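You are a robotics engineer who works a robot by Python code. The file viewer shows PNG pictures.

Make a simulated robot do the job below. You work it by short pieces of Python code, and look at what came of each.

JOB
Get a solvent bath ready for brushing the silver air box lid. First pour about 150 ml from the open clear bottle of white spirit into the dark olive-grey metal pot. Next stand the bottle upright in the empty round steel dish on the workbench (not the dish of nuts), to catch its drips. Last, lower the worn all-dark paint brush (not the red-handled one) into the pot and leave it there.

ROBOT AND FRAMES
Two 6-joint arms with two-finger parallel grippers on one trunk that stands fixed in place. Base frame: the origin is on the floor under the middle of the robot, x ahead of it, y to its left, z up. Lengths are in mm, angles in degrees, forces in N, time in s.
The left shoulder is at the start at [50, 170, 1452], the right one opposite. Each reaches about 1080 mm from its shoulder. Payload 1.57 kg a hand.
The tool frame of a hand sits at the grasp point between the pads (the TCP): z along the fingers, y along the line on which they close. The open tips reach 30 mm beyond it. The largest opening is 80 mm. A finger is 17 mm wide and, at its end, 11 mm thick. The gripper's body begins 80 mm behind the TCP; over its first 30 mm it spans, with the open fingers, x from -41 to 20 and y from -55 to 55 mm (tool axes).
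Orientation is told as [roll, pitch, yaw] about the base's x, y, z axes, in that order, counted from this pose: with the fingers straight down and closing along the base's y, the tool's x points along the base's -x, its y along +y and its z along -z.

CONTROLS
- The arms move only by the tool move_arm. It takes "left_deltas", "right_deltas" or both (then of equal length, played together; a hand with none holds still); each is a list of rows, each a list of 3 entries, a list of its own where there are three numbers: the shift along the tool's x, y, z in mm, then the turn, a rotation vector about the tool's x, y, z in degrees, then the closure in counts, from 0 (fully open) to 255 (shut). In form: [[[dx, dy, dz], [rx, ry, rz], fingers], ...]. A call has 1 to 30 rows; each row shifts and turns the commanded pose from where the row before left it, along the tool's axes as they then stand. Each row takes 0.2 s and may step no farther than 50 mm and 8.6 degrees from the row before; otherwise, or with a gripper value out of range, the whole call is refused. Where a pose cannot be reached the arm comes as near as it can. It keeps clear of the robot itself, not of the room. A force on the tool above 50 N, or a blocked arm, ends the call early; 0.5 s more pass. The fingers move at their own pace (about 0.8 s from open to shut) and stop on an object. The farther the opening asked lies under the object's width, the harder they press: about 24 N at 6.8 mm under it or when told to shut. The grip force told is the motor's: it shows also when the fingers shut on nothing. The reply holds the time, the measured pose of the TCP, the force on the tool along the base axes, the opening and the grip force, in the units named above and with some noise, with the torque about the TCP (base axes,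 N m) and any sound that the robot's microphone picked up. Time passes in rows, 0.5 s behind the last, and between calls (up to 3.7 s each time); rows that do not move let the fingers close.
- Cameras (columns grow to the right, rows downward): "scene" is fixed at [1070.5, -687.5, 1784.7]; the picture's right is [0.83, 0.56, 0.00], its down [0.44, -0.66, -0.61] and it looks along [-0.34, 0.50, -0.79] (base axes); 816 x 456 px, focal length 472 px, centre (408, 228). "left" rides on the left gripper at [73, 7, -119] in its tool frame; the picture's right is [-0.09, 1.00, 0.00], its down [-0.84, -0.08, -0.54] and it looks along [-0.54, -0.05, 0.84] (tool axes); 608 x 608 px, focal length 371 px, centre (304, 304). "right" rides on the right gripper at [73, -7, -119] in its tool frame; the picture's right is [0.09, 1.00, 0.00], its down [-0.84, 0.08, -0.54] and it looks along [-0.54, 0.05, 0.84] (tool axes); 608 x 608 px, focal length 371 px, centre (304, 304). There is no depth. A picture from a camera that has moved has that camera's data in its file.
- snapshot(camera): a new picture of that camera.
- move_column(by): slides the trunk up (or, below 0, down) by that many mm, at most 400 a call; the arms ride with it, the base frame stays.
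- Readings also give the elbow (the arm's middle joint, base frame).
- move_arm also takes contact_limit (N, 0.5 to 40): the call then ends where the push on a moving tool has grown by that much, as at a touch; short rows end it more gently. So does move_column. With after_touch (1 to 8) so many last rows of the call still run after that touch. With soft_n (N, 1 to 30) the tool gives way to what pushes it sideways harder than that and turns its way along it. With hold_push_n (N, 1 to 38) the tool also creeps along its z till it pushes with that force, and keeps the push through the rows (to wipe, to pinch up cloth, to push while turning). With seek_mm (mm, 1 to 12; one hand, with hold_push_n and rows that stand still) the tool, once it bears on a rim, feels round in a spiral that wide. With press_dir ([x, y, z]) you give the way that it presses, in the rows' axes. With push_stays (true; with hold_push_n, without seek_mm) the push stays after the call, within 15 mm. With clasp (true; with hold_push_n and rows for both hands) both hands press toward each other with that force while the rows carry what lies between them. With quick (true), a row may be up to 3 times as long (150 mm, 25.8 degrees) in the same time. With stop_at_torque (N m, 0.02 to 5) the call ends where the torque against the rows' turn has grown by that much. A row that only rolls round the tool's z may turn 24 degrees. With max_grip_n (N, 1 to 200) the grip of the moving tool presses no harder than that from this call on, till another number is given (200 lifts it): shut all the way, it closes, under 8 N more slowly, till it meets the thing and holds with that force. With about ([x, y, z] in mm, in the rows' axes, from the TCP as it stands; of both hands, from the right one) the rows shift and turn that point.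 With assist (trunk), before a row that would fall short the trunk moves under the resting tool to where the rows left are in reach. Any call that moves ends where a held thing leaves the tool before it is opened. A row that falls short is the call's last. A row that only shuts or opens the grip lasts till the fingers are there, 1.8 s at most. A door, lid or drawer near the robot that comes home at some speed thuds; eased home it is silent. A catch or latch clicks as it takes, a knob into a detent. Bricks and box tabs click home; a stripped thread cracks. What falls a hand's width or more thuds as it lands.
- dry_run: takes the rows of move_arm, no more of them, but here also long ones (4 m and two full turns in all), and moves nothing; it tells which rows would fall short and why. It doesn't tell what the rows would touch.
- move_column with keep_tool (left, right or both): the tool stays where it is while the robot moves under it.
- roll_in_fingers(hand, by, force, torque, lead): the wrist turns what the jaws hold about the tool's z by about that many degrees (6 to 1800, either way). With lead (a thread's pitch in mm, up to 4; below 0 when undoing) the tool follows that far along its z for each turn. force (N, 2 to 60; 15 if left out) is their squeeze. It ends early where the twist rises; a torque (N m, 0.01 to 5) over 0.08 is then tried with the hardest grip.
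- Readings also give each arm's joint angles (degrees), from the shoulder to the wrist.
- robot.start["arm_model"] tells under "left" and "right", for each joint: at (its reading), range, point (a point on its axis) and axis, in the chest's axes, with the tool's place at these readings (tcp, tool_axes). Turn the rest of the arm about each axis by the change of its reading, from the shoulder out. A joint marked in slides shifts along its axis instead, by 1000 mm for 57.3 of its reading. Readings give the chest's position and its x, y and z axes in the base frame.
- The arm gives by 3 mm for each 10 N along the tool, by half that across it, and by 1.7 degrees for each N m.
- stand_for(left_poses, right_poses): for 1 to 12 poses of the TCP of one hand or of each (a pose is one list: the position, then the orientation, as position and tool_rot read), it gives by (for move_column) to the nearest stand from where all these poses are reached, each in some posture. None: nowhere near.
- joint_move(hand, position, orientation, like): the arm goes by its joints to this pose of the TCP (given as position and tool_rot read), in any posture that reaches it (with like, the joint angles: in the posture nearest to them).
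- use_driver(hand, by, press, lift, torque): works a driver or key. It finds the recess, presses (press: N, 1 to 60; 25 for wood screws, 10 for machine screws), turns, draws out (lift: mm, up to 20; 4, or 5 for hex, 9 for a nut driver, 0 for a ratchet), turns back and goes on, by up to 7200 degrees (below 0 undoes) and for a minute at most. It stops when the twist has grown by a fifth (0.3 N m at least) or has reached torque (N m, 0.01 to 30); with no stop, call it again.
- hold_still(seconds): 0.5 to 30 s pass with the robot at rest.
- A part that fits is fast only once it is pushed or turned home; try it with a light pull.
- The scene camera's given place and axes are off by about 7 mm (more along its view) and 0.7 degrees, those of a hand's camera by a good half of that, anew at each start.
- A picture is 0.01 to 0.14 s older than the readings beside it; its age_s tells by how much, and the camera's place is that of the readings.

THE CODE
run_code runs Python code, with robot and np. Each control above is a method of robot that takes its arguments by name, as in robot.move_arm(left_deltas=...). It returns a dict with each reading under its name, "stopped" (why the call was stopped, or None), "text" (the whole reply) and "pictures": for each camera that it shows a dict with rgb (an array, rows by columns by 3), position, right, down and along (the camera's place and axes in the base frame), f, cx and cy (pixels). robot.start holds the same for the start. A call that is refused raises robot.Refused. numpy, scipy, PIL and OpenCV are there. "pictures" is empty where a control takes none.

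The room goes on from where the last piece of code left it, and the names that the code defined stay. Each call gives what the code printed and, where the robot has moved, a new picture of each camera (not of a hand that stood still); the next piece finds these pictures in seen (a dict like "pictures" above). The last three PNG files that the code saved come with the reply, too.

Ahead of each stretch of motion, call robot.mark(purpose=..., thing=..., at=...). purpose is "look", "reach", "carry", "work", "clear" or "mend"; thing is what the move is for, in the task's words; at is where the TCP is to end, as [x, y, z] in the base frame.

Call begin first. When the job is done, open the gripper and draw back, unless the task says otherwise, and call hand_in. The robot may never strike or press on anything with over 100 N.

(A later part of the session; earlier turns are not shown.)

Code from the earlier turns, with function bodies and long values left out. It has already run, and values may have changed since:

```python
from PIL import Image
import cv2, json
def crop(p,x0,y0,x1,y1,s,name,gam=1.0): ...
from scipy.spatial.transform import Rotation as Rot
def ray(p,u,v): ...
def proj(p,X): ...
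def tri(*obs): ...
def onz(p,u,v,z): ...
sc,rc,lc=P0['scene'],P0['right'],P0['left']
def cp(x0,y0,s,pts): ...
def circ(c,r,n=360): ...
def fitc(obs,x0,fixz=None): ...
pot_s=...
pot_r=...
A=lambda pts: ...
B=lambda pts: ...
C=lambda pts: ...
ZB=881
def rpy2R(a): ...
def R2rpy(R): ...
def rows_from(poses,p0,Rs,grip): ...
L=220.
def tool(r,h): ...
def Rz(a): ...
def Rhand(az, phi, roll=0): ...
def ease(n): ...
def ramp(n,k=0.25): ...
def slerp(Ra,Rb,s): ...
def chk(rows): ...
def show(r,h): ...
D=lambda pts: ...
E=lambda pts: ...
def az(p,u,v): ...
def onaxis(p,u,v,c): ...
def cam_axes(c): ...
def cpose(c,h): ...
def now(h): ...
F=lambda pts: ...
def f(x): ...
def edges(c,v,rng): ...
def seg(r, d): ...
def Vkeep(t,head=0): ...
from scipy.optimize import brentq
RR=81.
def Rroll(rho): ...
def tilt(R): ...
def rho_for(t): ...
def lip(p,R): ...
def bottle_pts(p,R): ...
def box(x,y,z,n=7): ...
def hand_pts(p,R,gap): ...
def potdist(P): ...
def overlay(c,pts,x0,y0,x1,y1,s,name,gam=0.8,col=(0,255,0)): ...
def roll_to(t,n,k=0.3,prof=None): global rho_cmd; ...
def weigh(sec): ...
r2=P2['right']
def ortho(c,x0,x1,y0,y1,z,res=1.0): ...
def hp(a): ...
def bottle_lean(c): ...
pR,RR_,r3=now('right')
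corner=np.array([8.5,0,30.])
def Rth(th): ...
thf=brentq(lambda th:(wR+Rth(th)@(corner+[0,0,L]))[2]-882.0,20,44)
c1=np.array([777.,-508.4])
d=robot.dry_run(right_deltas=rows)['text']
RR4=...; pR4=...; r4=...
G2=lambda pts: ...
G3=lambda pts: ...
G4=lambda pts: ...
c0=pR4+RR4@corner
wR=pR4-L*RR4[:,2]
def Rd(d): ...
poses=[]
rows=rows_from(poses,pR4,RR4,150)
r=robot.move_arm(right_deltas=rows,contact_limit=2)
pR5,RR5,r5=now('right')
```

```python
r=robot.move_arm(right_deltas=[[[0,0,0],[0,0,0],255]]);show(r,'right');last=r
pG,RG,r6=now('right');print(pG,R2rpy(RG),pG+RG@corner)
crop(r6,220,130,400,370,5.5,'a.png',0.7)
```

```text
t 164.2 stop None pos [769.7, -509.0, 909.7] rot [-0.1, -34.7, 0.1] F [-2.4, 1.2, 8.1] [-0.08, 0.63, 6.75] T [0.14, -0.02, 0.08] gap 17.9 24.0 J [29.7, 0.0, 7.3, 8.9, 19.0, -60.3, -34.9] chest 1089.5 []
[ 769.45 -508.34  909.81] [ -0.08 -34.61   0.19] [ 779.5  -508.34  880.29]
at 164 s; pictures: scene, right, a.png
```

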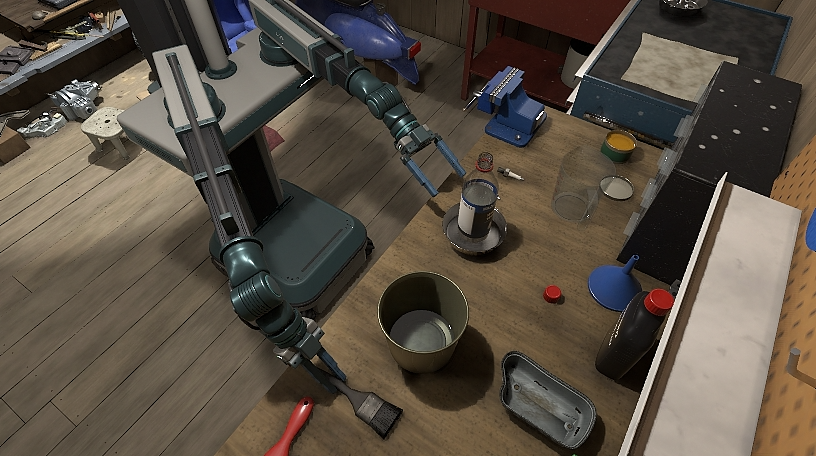

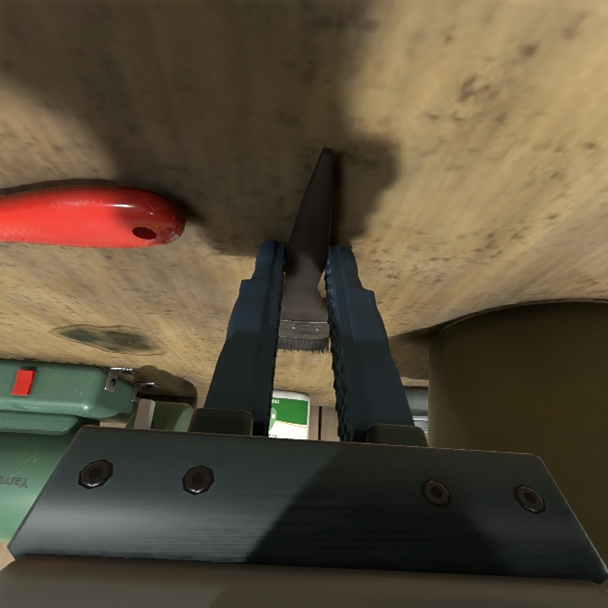

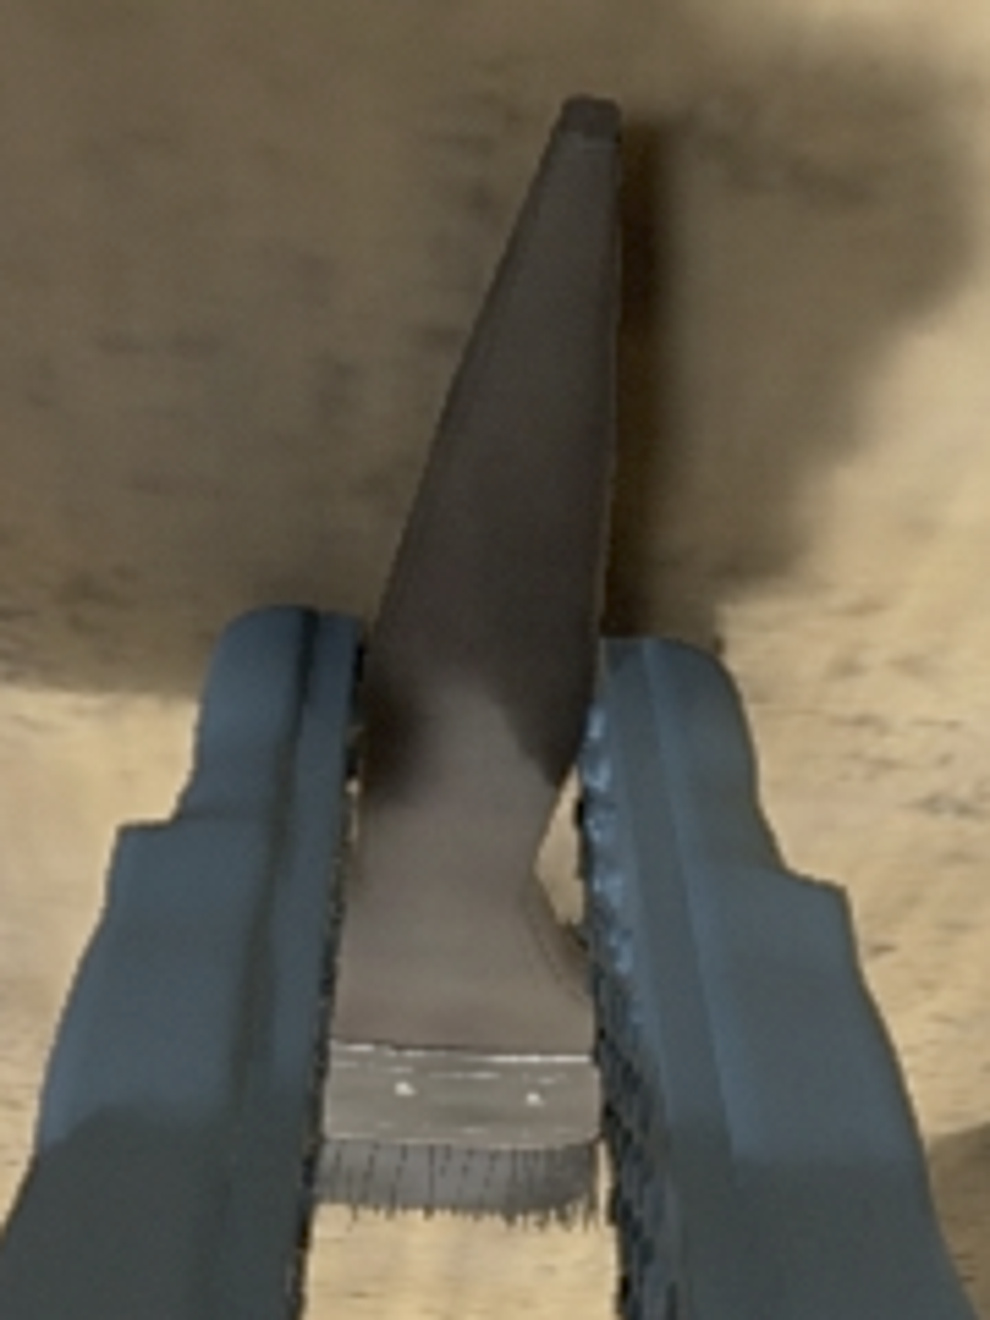

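```python
robot.mark(purpose='carry',thing='worn all-dark paint brush, into the pot',at=[811,-392,1024])
r=robot.move_column(by=300);show(r,'right');show(r,'left');last=r
p7,R7,r7=now('right');print(p7,R2rpy(R7))
im=Image.new('RGB',(1400,1200))
for i,c in enumerate((r6,r7)):
    a=c['rgb'][135:375,235:375];im.paste(Image.fromarray((255*(a/255.)**0.7).astype(np.uint8)).resize((700,1200),Image.BICUBIC),(700*i,0))
im.save('a.png')
crop(r7,330,100,608,400,4,'b.png',0.7)
```

```text
t 168.1 stop None pos [770.7, -509.2, 1208.1] rot [-0.2, -34.6, 0.1] F [-0.6, 0.4, -1.3] None T [0.03, 0.03, 0.02] gap 17.9 23.6 J [29.7, 0.0, 7.3, 8.9, 18.9, -60.4, -34.8] chest 1390.1 []
t 168.1 stop None pos [717.7, -20.3, 1296.7] rot [0.0, -65.2, -14.2] F [-0.6, 0.8, -0.7] None T [0.05, 0.02, -0.02] gap 79.9 0.1 J [-16.5, 0.0, 2.5, 2.9, -5.1, -24.9, 5.6] chest 1390.1 []
[ 769.81 -510.62 1208.07] [ -0.19 -34.55   0.13]
at 168 s; pictures: scene, right, left, a.png, b.png
```

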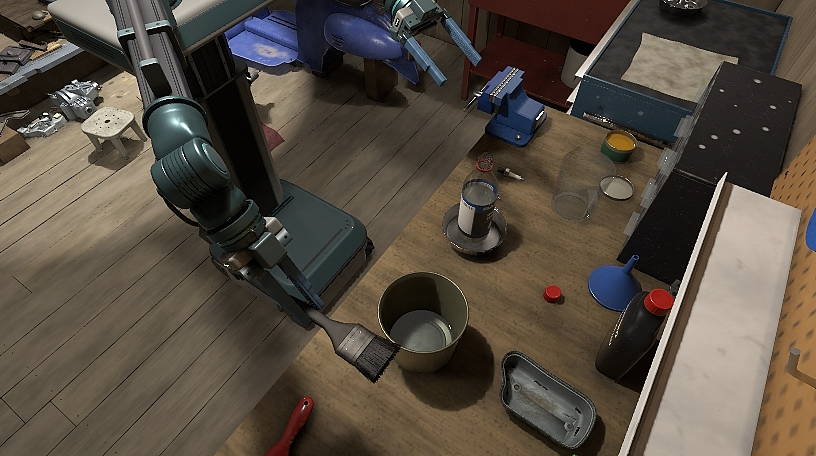

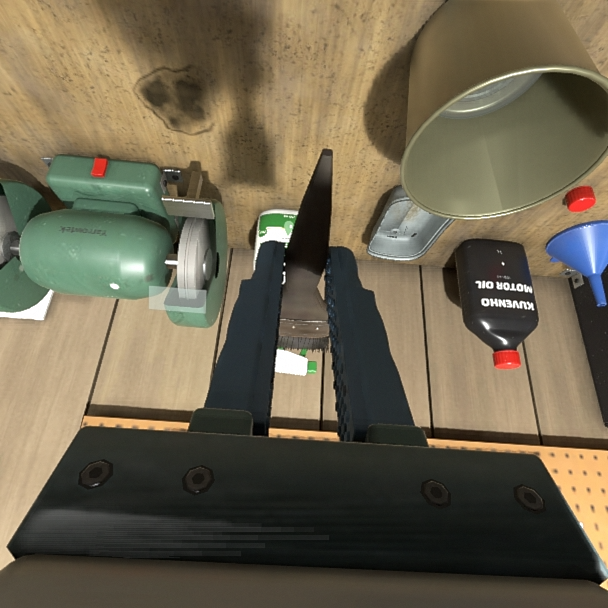

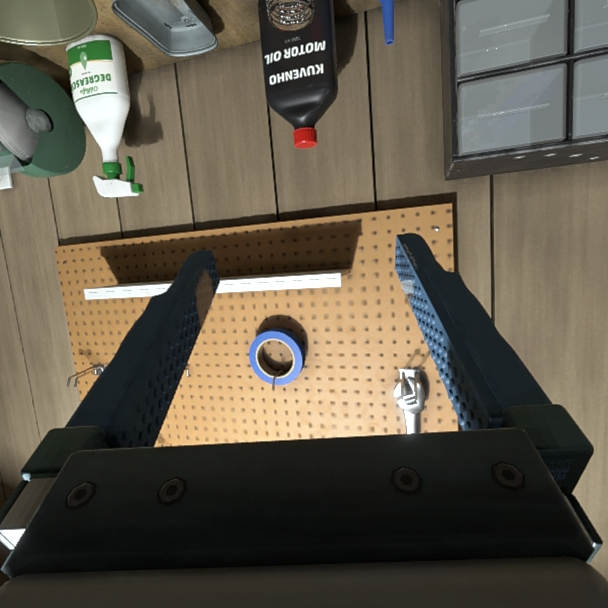

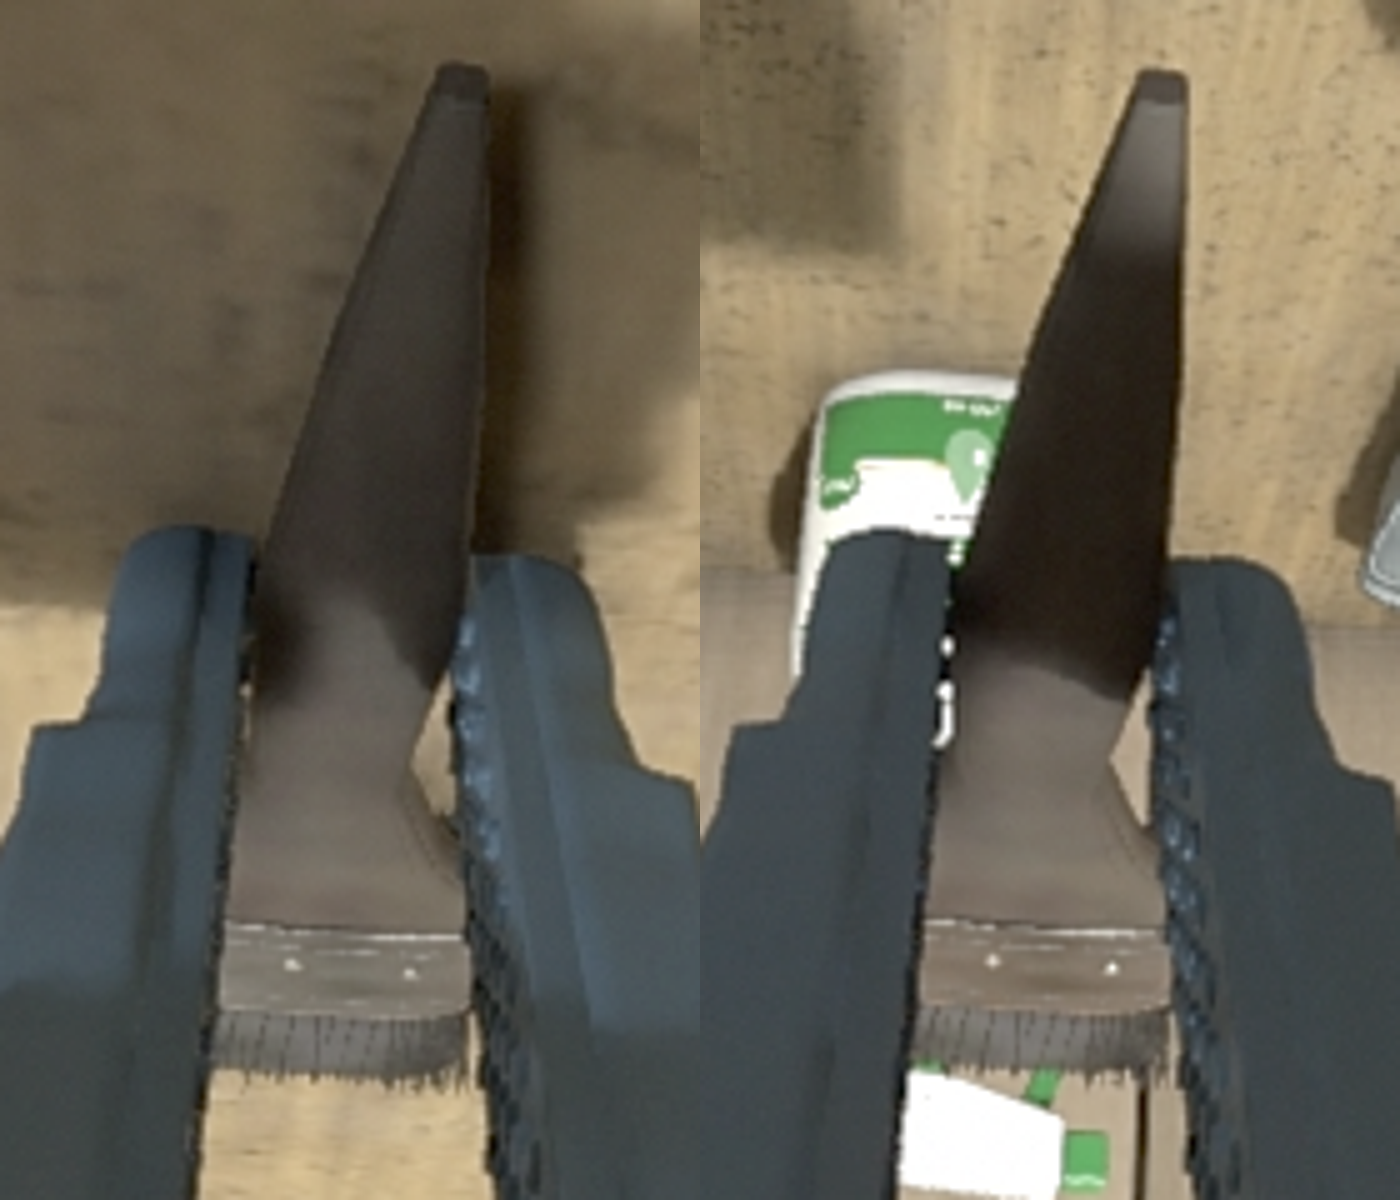

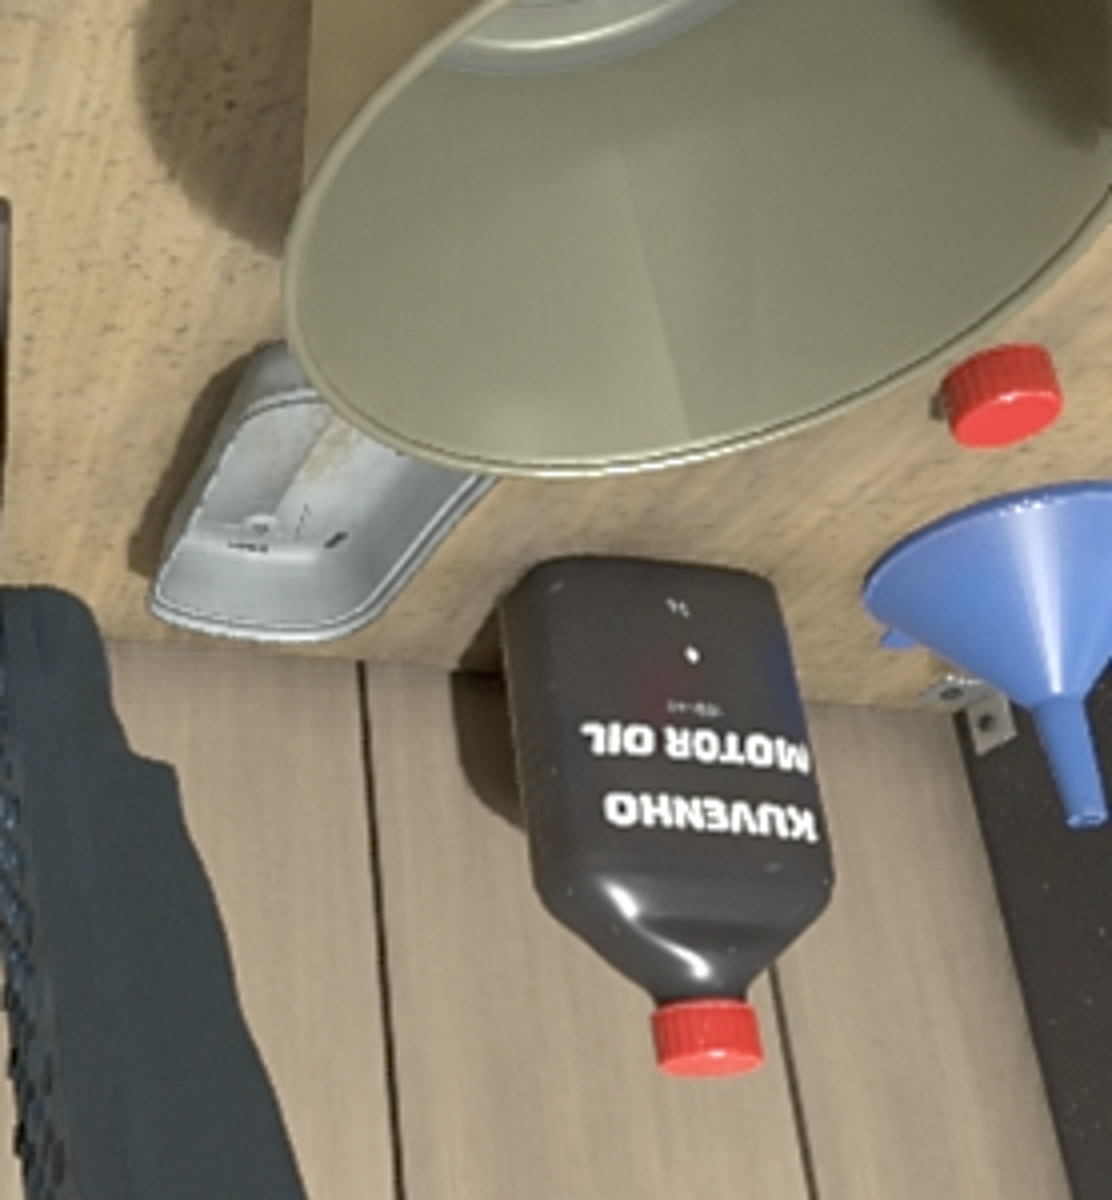

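```python
pot_7=cp(330,100,4,[(490,0),(370,100),(297,220),(284,290),(310,380),(420,455),(570,477),(750,445),(950,352),(1100,225)])+[(490,79),(530,68),(570,66.5),(600,76)]
x,res=fitc([(sc,pot_s),(rc,pot_r),(r7,pot_7)],[870,-340,1024,80]);print(x,res)
x2,res=fitc([(rc,pot_r),(r7,pot_7)],[870,-340,1024,80]);print(x2,res)
print('rim z from the level view',[onaxis(r2,u_,v_,np.array([870-79*0.83,-344-79*0.56])) for u_,v_ in [(540,378)]])
POT=x[:2].copy();ZR=x[2]
# brush in the tool frame (from the grasp pose; it yawed about 1.7 deg on closing)
Gp=np.array([781.,-508.3,885.5]);bdir=np.array([np.cos(np.radians(-1.7)),np.sin(np.radians(-1.7)),0.005]);bdir/=np.linalg.norm(bdir)
E_t=RG.T@(Gp+139*bdir-pG);T_t=RG.T@(Gp-60*bdir-pG);b_t=RG.T@bdir;n_t=RG.T@np.array([0,0,1.]);w_t=np.cross(n_t,b_t)
def brush_pts(p,R):
    out=[]
    for s_ in np.arange(-60,140,3.):
        hw=np.interp(s_,[-60,0,33,68,105,139],[2,9,7.5,25,25,30]);ht=np.interp(s_,[-60,0,68,139],[2.5,5,6.5,6.5])
        for a_ in np.linspace(-1,1,5):
            for b_ in (-1,1):out.append(T_t+(s_+60)*b_t+a_*hw*w_t+b_*ht*n_t)
    return p+np.array(out)@R.T
def potgap(P):  # inner wall
    rad=np.hypot(P[:,0]-POT[0],P[:,1]-POT[1]);z=np.clip(P[:,2],ZB,ZR);rw=64+(z-ZB)/(ZR-ZB)*(78.5-64)
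    return round(float(np.hypot(rad-rw,P[:,2]-z).min()),1)
LAM=27.;AL=45.
Rf=Rz(AL)@Rot.from_euler('y',90-LAM,degrees=True).as_matrix()@Rz(1.7)@RG
print('brush dir',Rf@b_t,'tool z',Rf[:,2])
hd=np.array([np.cos(np.radians(AL)),np.sin(np.radians(AL))])
for off in (-2,0,2,4,6):
    pe=np.r_[POT+off*hd,888]-Rf@E_t
    print(off,pe,pe-L*Rf[:,2],'brush',potgap(brush_pts(pe,Rf)),'hand',potgap(hand_pts(pe,Rf,18)),potgap(hand_pts(pe,Rf,30)),'tip',pe+Rf@T_t)
pe=np.r_[POT+4*hd,888]-Rf@E_t
wa=p7-L*R7[:,2];wb=pe-L*Rf[:,2];wb[2]=wa[2]
poses=[(wa+(wb-wa)*s+L*slerp(R7,Rf,s)[:,2],slerp(R7,Rf,s)) for s in ramp(19,0.35)]
print([(round(brush_pts(q,Q)[:,2].min()),potgap(brush_pts(q,Q))) for q,Q in poses])
rows=rows_from(poses,p7,R7,255);print(chk(rows),robot.dry_run(right_deltas=rows)['text'])
```

```text
[ 870.71 -345.72 1024.72   80.92] [-2.   2.2  1.7 -1.9  1.3  3.2 -3.2 -1.7 -2.4 -1.  -1.3 -0.4  0.1  0.6  0.2 -0.5 -0.   0.2 -1.3 -2.6  1.   1.9  1.8  1.9  2.3  1.8  2.2  0.3 -2.1 -2.5  1.5
  0.6 -0.3 -1.6]
[ 874.06 -345.35 1021.64   81.7 ] [-2.4 -1.1 -0.3  0.5  0.3 -1.4 -0.7  0.  -1.  -2.   0.1  0.6  0.3  0.3  0.9  1.1  2.4  1.4 -0.3 -0.4  1.1  0.6  0.3 -0.4]
rim z from the level view [(np.float64(1026.6), 5.9)]
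brush dir [ 0.32  0.32 -0.89] tool z [-0.35 -0.32 -0.88]
-2 [ 836.11 -380.85 1032.85] [ 912.81 -309.57 1226.34] brush 1.0 hand 2.8 0.8 tip [ 804.78 -411.64 1064.86]
0 [ 837.53 -379.43 1032.85] [ 914.22 -308.15 1226.34] brush 2.6 hand 4.7 2.7 tip [ 806.2  -410.23 1064.86]
2 [ 838.94 -378.02 1032.85] [ 915.63 -306.74 1226.34] brush 4.5 hand 6.6 4.5 tip [ 807.61 -408.81 1064.86]
4 [ 840.36 -376.61 1032.85] [ 917.05 -305.32 1226.34] brush 6.3 hand 8.5 6.4 tip [ 809.03 -407.4  1064.86]
6 [ 841.77 -375.19 1032.85] [ 918.46 -303.91 1226.34] brush 8.0 hand 10.4 8.2 tip [ 810.44 -405.99 1064.86]
[(1176, 163.8), (1171, 157.8), (1162, 147.1), (1150, 132.1), (1135, 113.9), (1118, 94.3), (1100, 75.5), (1084, 61.3), (1070, 49.8), (1059, 40.5), (1050, 33.1), (1045, 32.3), (1042, 36.7), (1042, 41.9), (1043, 46.5), (1045, 49.9), (1047, 52.3), (1048, 53.8), (1049, 54.2)]
(19, np.float64(15.4), np.float64(6.22)) every row is in reach
at 168 s; pictures: scene
```

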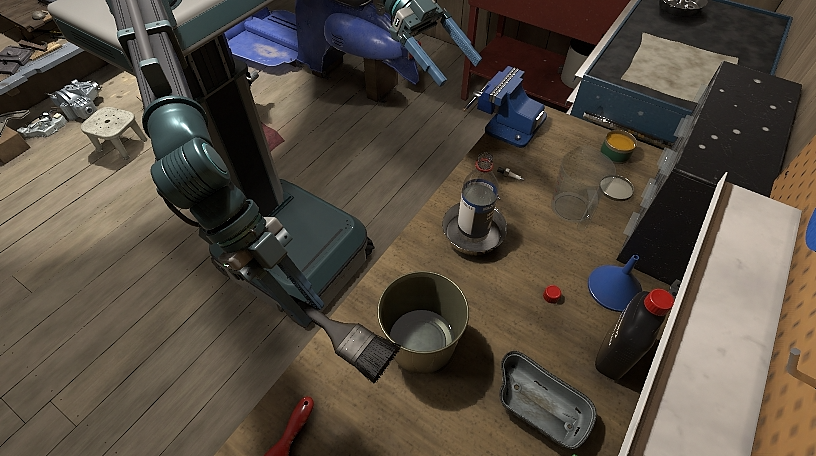

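```python
robot.mark(purpose='carry',thing='worn all-dark paint brush, into the pot',at=pe.round().tolist())
r=robot.move_arm(right_deltas=rows);show(r,'right');last=r
p8,R8,r8=now('right');print(p8,R2rpy(R8),poses[-1][0],'E',p8+R8@E_t)
s8=robot.snapshot(camera='scene')['pictures']['scene']
overlay(r8,np.vstack([circ([*POT,ZR],RR,36),[p8+R8@(E_t+k*w_t) for k in(-30,0,30)],[p8+R8@T_t]]),150,130,460,450,4,'a.png',0.7)
overlay(s8,np.vstack([circ([*POT,ZR],RR,24),[p8+R8@(E_t+k*w_t) for k in(-30,0,30)],[p8+R8@T_t]]),330,180,530,390,6,'b.png',0.7)
```

```text
t 172.3 stop None pos [838.7, -375.0, 1193.9] rot [1.3, 27.5, 46.1] F [-0.2, 1.1, 0.0] None T [0.03, -0.01, 0.0] gap 17.9 23.9 J [9.0, 0.0, 13.4, 13.6, -22.4, -106.4, -57.9] chest 1390.6 []
[ 836.46 -375.49 1194.56] [ 1.27 27.72 46.  ] [ 840.36 -376.61 1195.78] E [ 871.97 -341.78 1050.26]
at 172 s; pictures: scene, right, a.png, b.png
```

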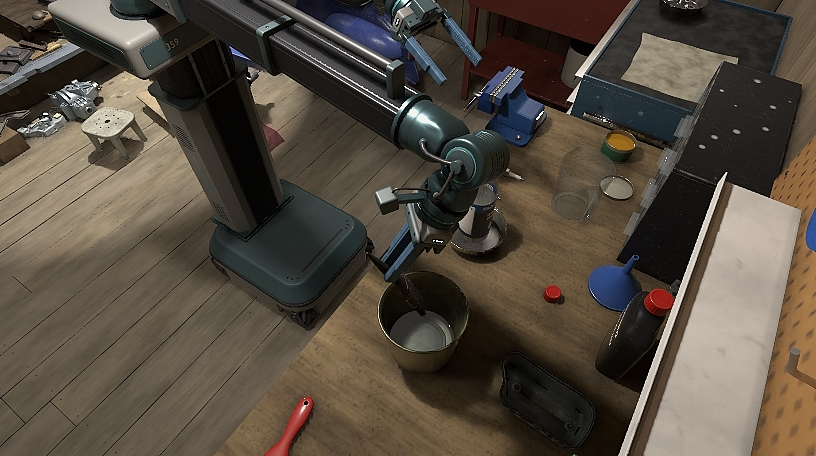

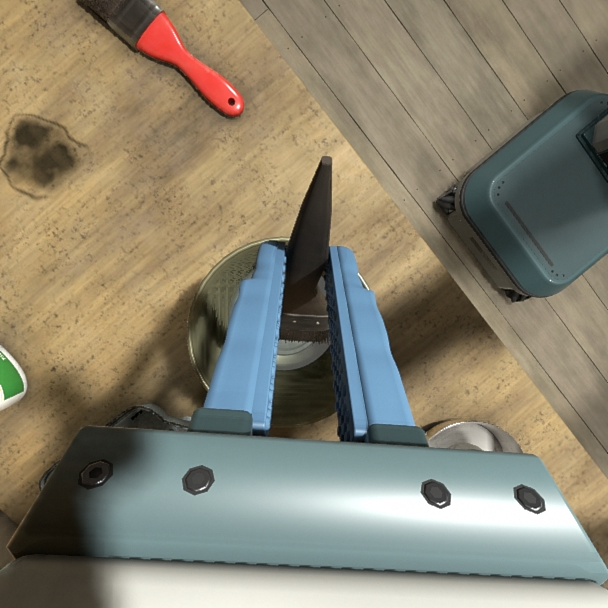

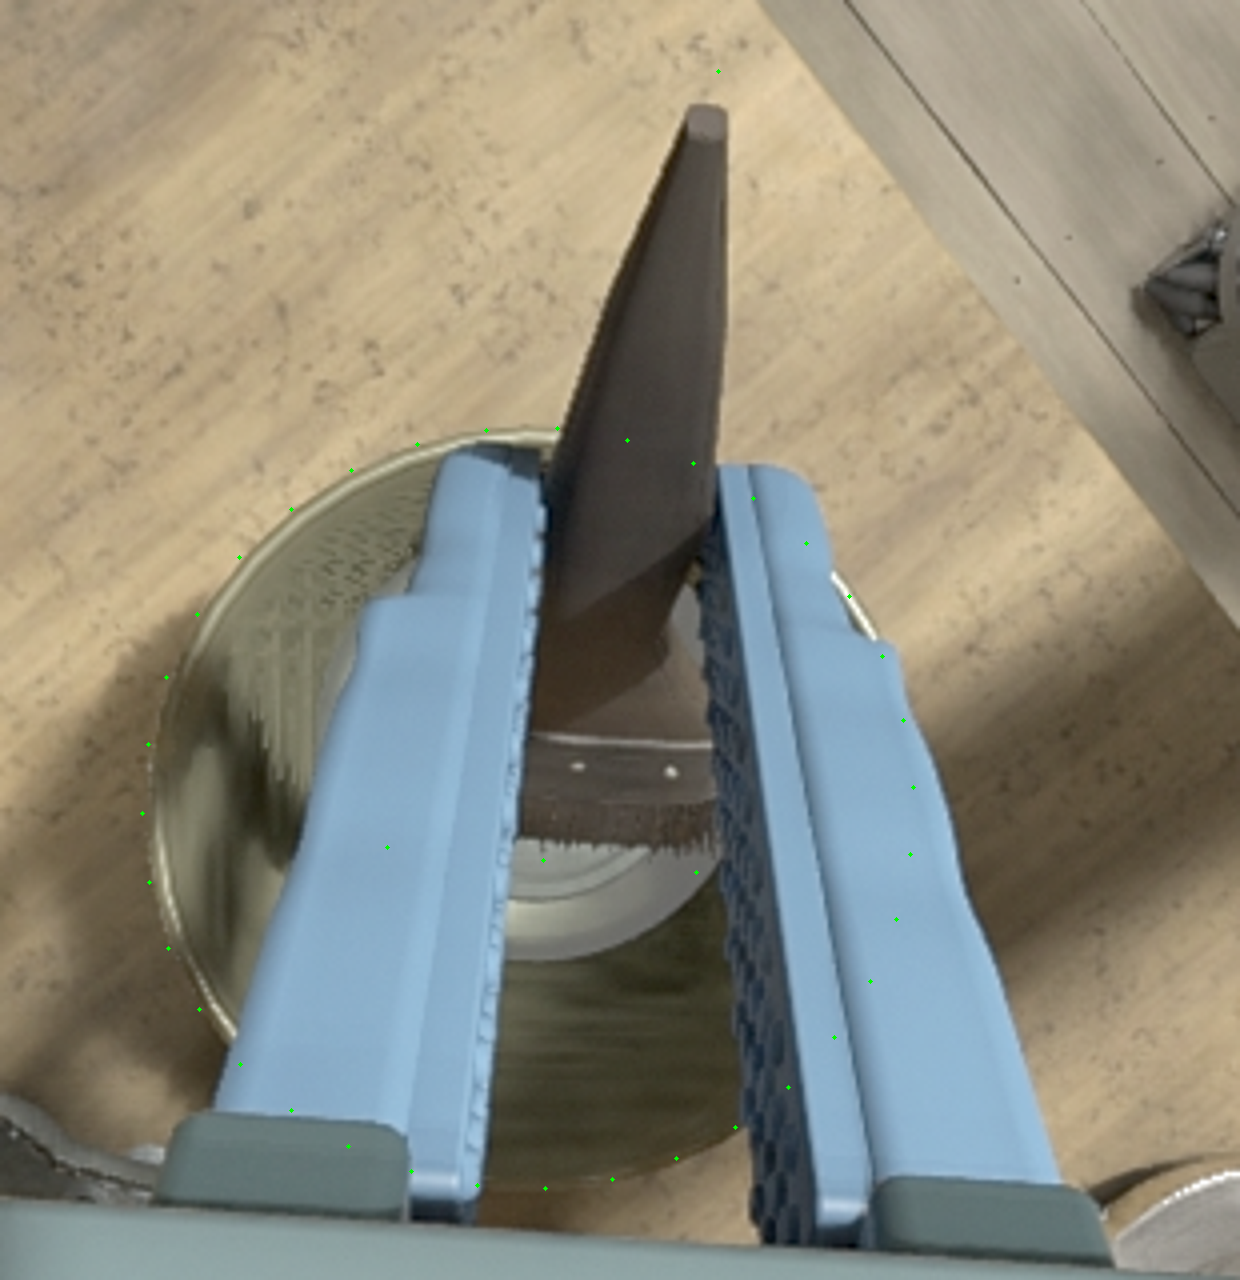

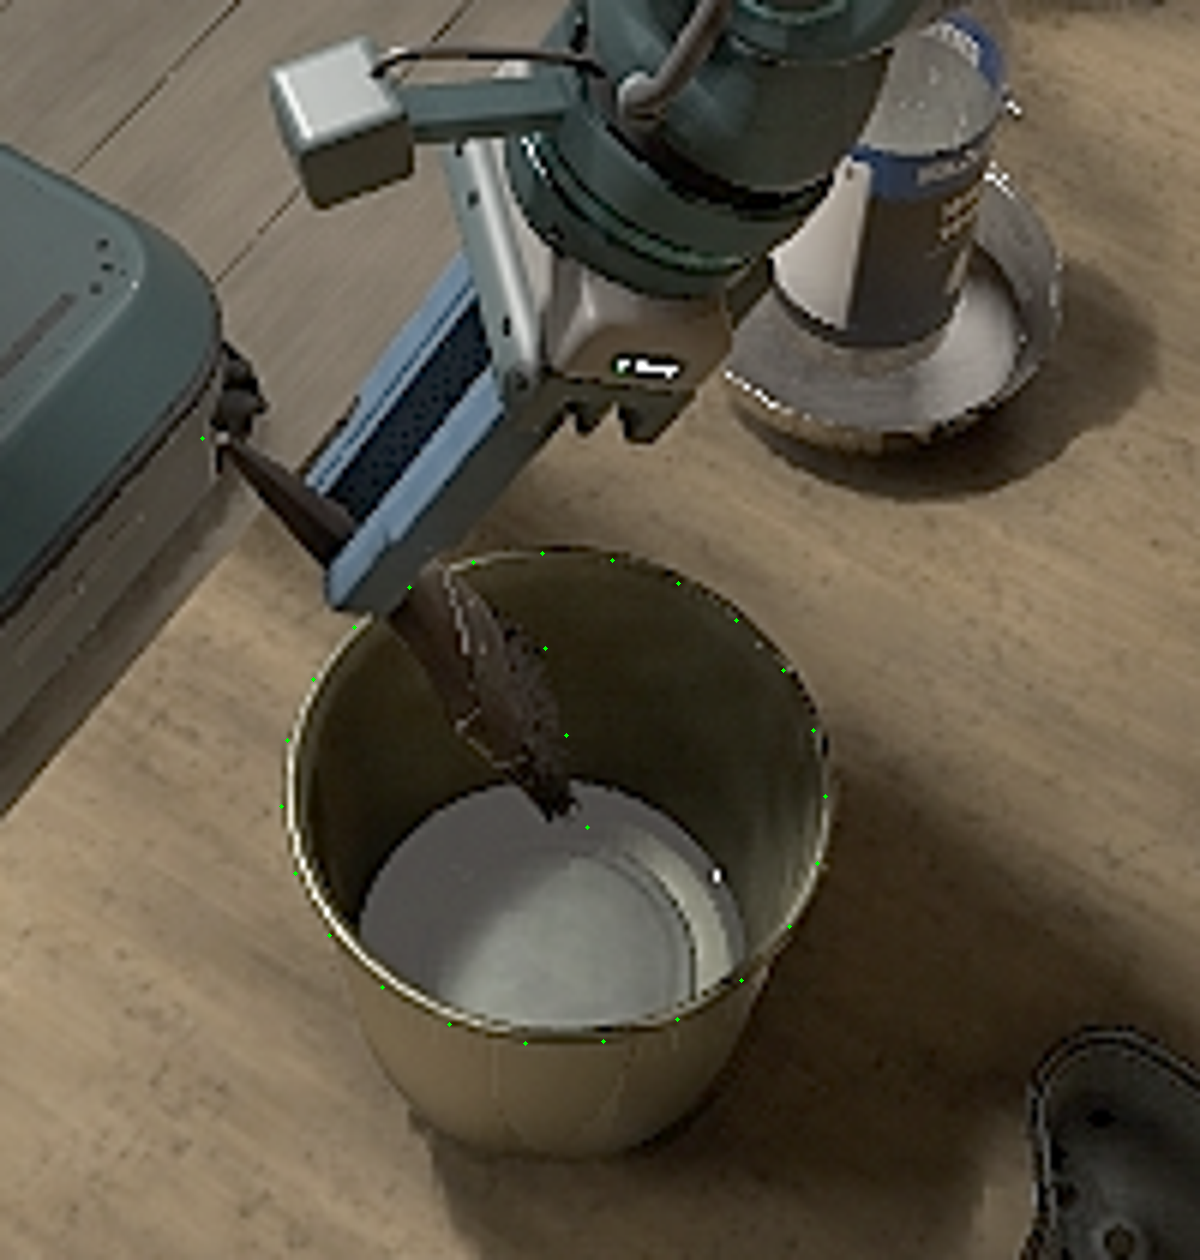

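```python
ls=cp(330,180,6,[(360,930),(400,840),(480,790),(550,779),(650,800),(720,860),(745,930)])
l8=cp(150,130,4,[(520,958),(560,961),(640,938),(700,885),(325,700),(400,575)])
print('liquid',fitc([(s8,ls),(r8,l8)],[870,-345,896,65]))
for z in (892,896,900):print(z,fitc([(s8,ls)],[870,-345,z,65],z)[0],fitc([(r8,l8)],[870,-345,z,65],z)[0])
print('rim',fitc([(r8,cp(150,130,4,[(530,428),(400,455),(250,560),(170,700),(153,810),(175,940),(225,1035),(560,1190),(700,1150),(850,595)]))],[870,-345,1024,81],1024))
def brush_marks(c):
    g=c['rgb'].astype(float).mean(2)[305:345,285:322];g=g-cv2.GaussianBlur(g,(0,0),2.5)
    return c
r=robot.move_column(by=-146);show(r,'right');last=r
p9,R9,r9=now('right');print(p9,'E',p9+R9@E_t,potgap(brush_pts(p9,R9)),potgap(hand_pts(p9,R9,18)))
overlay(r9,np.vstack([circ([*POT,ZR],RR,36),circ([*POT,896],65,36)]),150,100,460,450,4,'a.png',0.6)
s9=robot.snapshot(camera='scene')['pictures']['scene'];crop(s9,350,230,500,390,8,'b.png',0.6)
```

```text
liquid (array([ 871.12, -342.94,  903.63,   63.78]), array([-0.1,  0.6, -0.6, -0.7,  1.6,  2.9,  1.8, -2.5, -1.3, -0.4, -1.2, -1. ,  0.9]))
892 [ 870.23 -338.73  892.     66.11] [ 870.08 -342.39  892.     65.36]
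896 [ 871.13 -340.29  896.     65.82] [ 869.78 -342.81  896.     64.77]
900 [ 872.02 -341.85  900.     65.52] [ 869.48 -343.23  900.     64.18]
rim (array([ 869.76, -344.34, 1024.  ,   80.85]), array([ 0.6,  0.2, -0.2, -0.2, -0.2, -0.1,  0.1,  0.5, -0.2, -0.5,  0. ]))
t 174.2 stop None pos [837.0, -375.3, 1046.5] rot [1.5, 27.6, 46.1] F [0.6, -0.3, -0.3] None T [-0.01, -0.02, 0.01] gap 17.9 24.0 J [9.0, 0.0, 13.4, 13.6, -22.5, -106.5, -58.0] chest 1244.7 []
[ 837.9  -375.8  1047.48] E [ 873.33 -341.87  903.21] 11.0 8.5
at 174 s; pictures: scene, right, left, a.png, b.png
```

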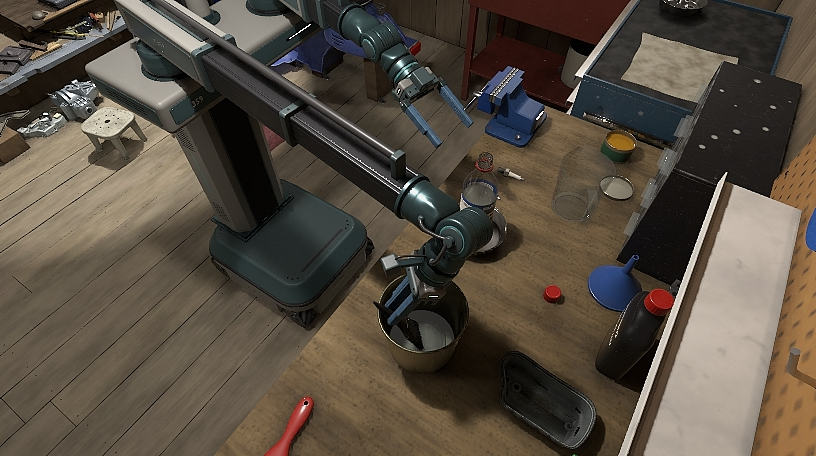

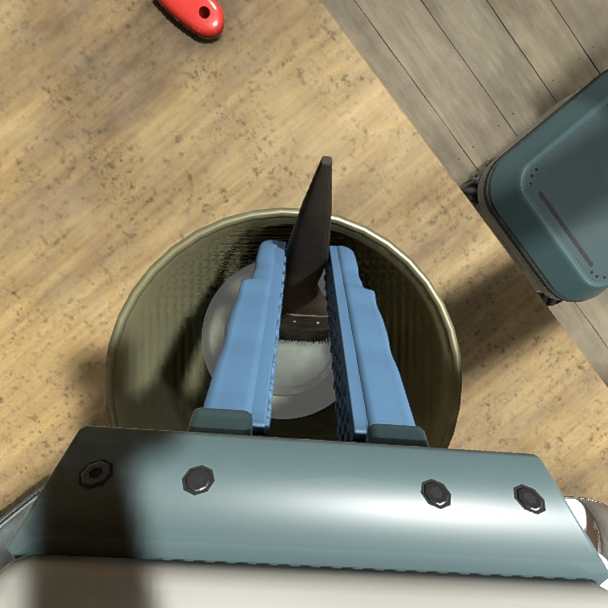

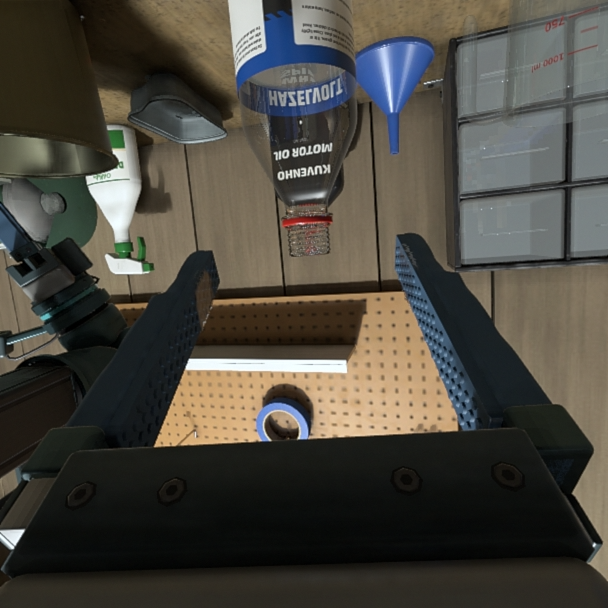

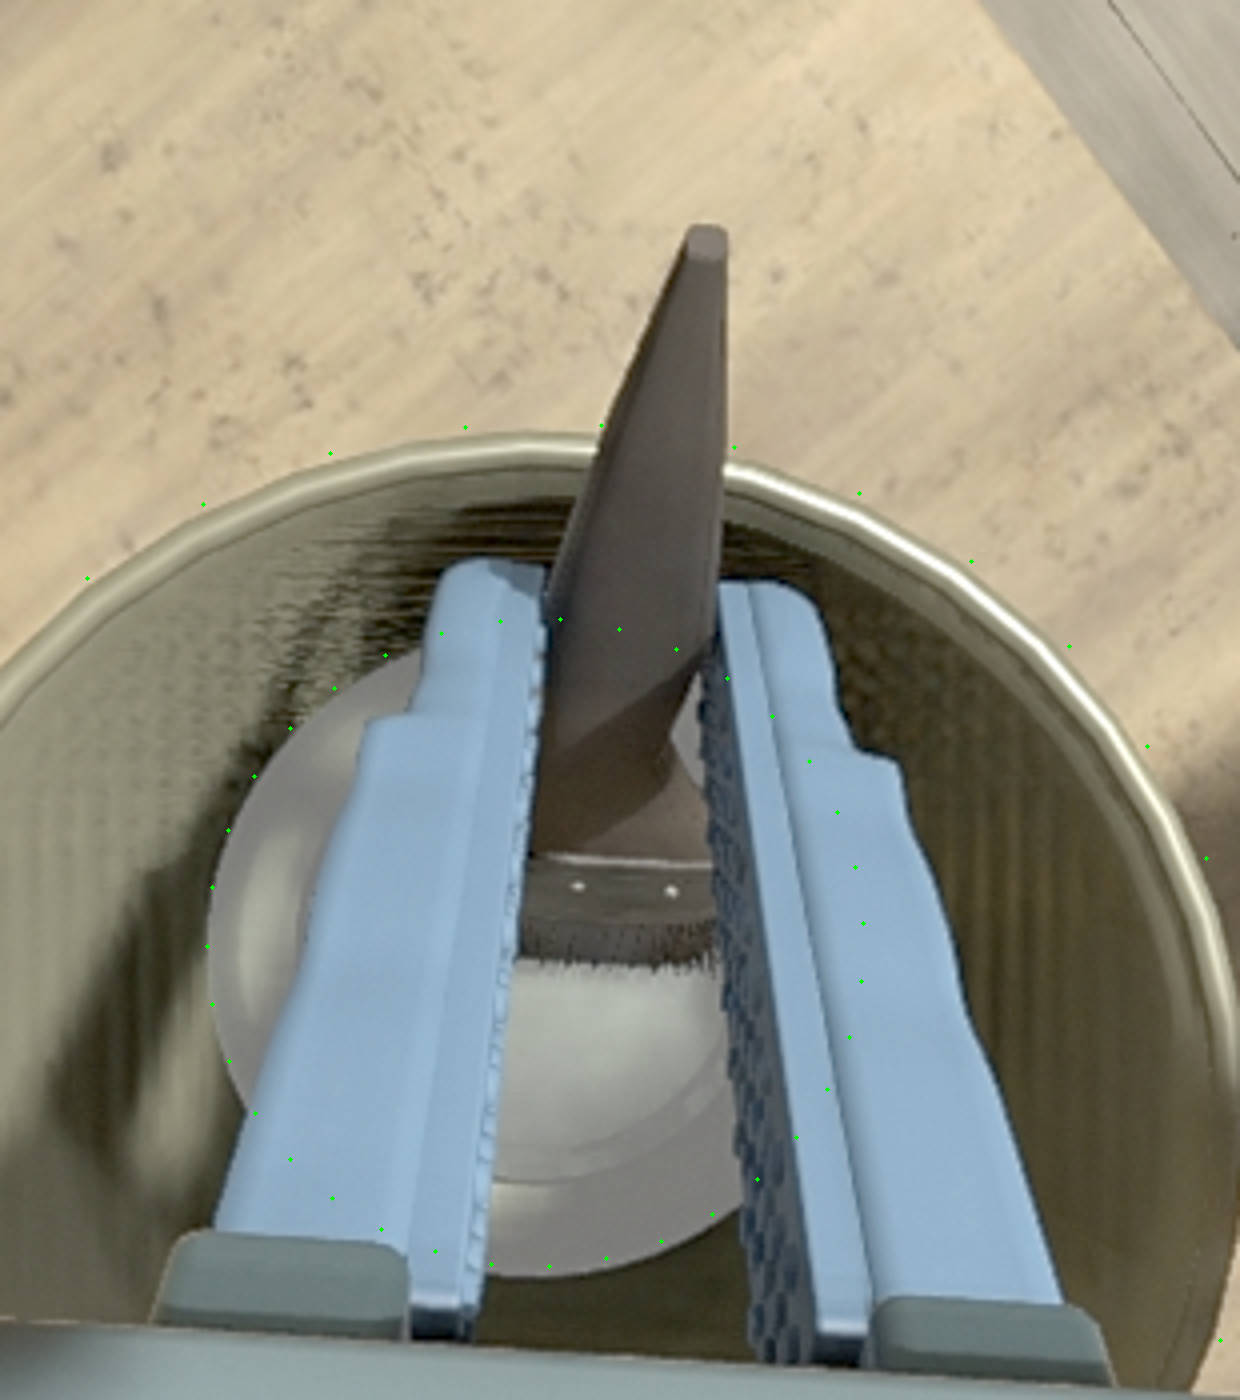

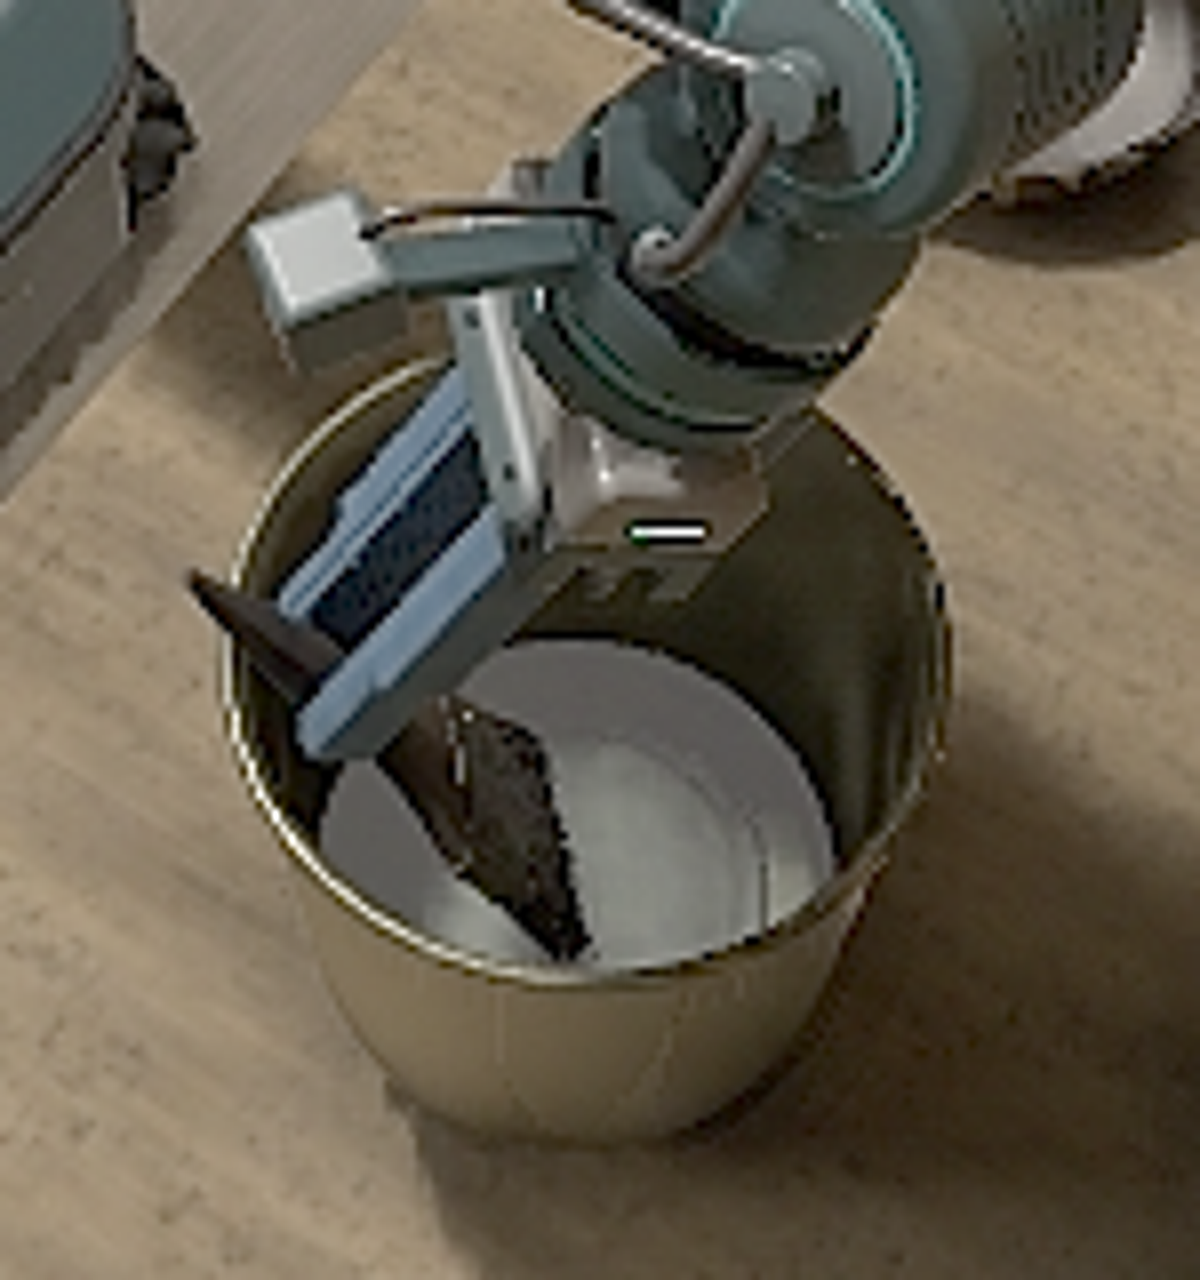

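```python
def shift(a,b,boxes=((300,318,326,346),(312,150,340,172))):
    out=[]
    for x0,y0,x1,y1 in boxes:
        A_=cv2.resize(a['rgb'][y0:y1,x0:x1],None,fx=4,fy=4,interpolation=cv2.INTER_CUBIC);B_=cv2.resize(b['rgb'][y0-14:y1+14,x0-4:x1+4],None,fx=4,fy=4,interpolation=cv2.INTER_CUBIC)
        m=cv2.matchTemplate(B_,A_,cv2.TM_CCOEFF_NORMED);i,j=np.unravel_index(m.argmax(),m.shape);out.append((float(i/4-14),float(j/4-4),round(float(m.max()),2)))
    return out
r=robot.move_column(by=-13,contact_limit=1.5);show(r,'right')
r=robot.hold_still(seconds=2);show(r,'right');last=r
p10,R10,r10=now('right');print(p10,'E',p10+R10@E_t,potgap(brush_pts(p10,R10)),potgap(hand_pts(p10,R10,18)),shift(r9,r10))
crop(r10,200,130,420,400,5,'a.png',0.6)
s10=robot.snapshot(camera='scene')['pictures']['scene'];crop(s10,350,230,500,390,8,'b.png',0.6)
```

```text
t 175.6 stop None pos [837.7, -376.5, 1034.9] rot [1.3, 27.6, 45.9] F [-0.3, 0.4, -0.8] None T [0.0, 0.04, 0.01] gap 17.9 24.2 J [9.0, 0.0, 13.4, 13.6, -22.4, -106.4, -58.0] chest 1232.1 []
t 177.6 stop None pos [837.8, -376.3, 1035.1] rot [1.3, 27.6, 45.9] F [-0.6, 0.2, -0.3] [0.11, -0.08, -0.45] T [-0.02, -0.04, -0.02] gap 17.9 24.3 J [9.0, 0.0, 13.4, 13.6, -22.4, -106.4, -58.0] chest 1232.3 []
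[ 837.22 -375.91 1036.29] E [ 872.46 -341.87  892.  ] 5.9 6.7 [(0.0, 0.0, 0.99), (0.0, 0.0, 0.99)]
at 178 s; pictures: scene, right, left, a.png, b.png
```

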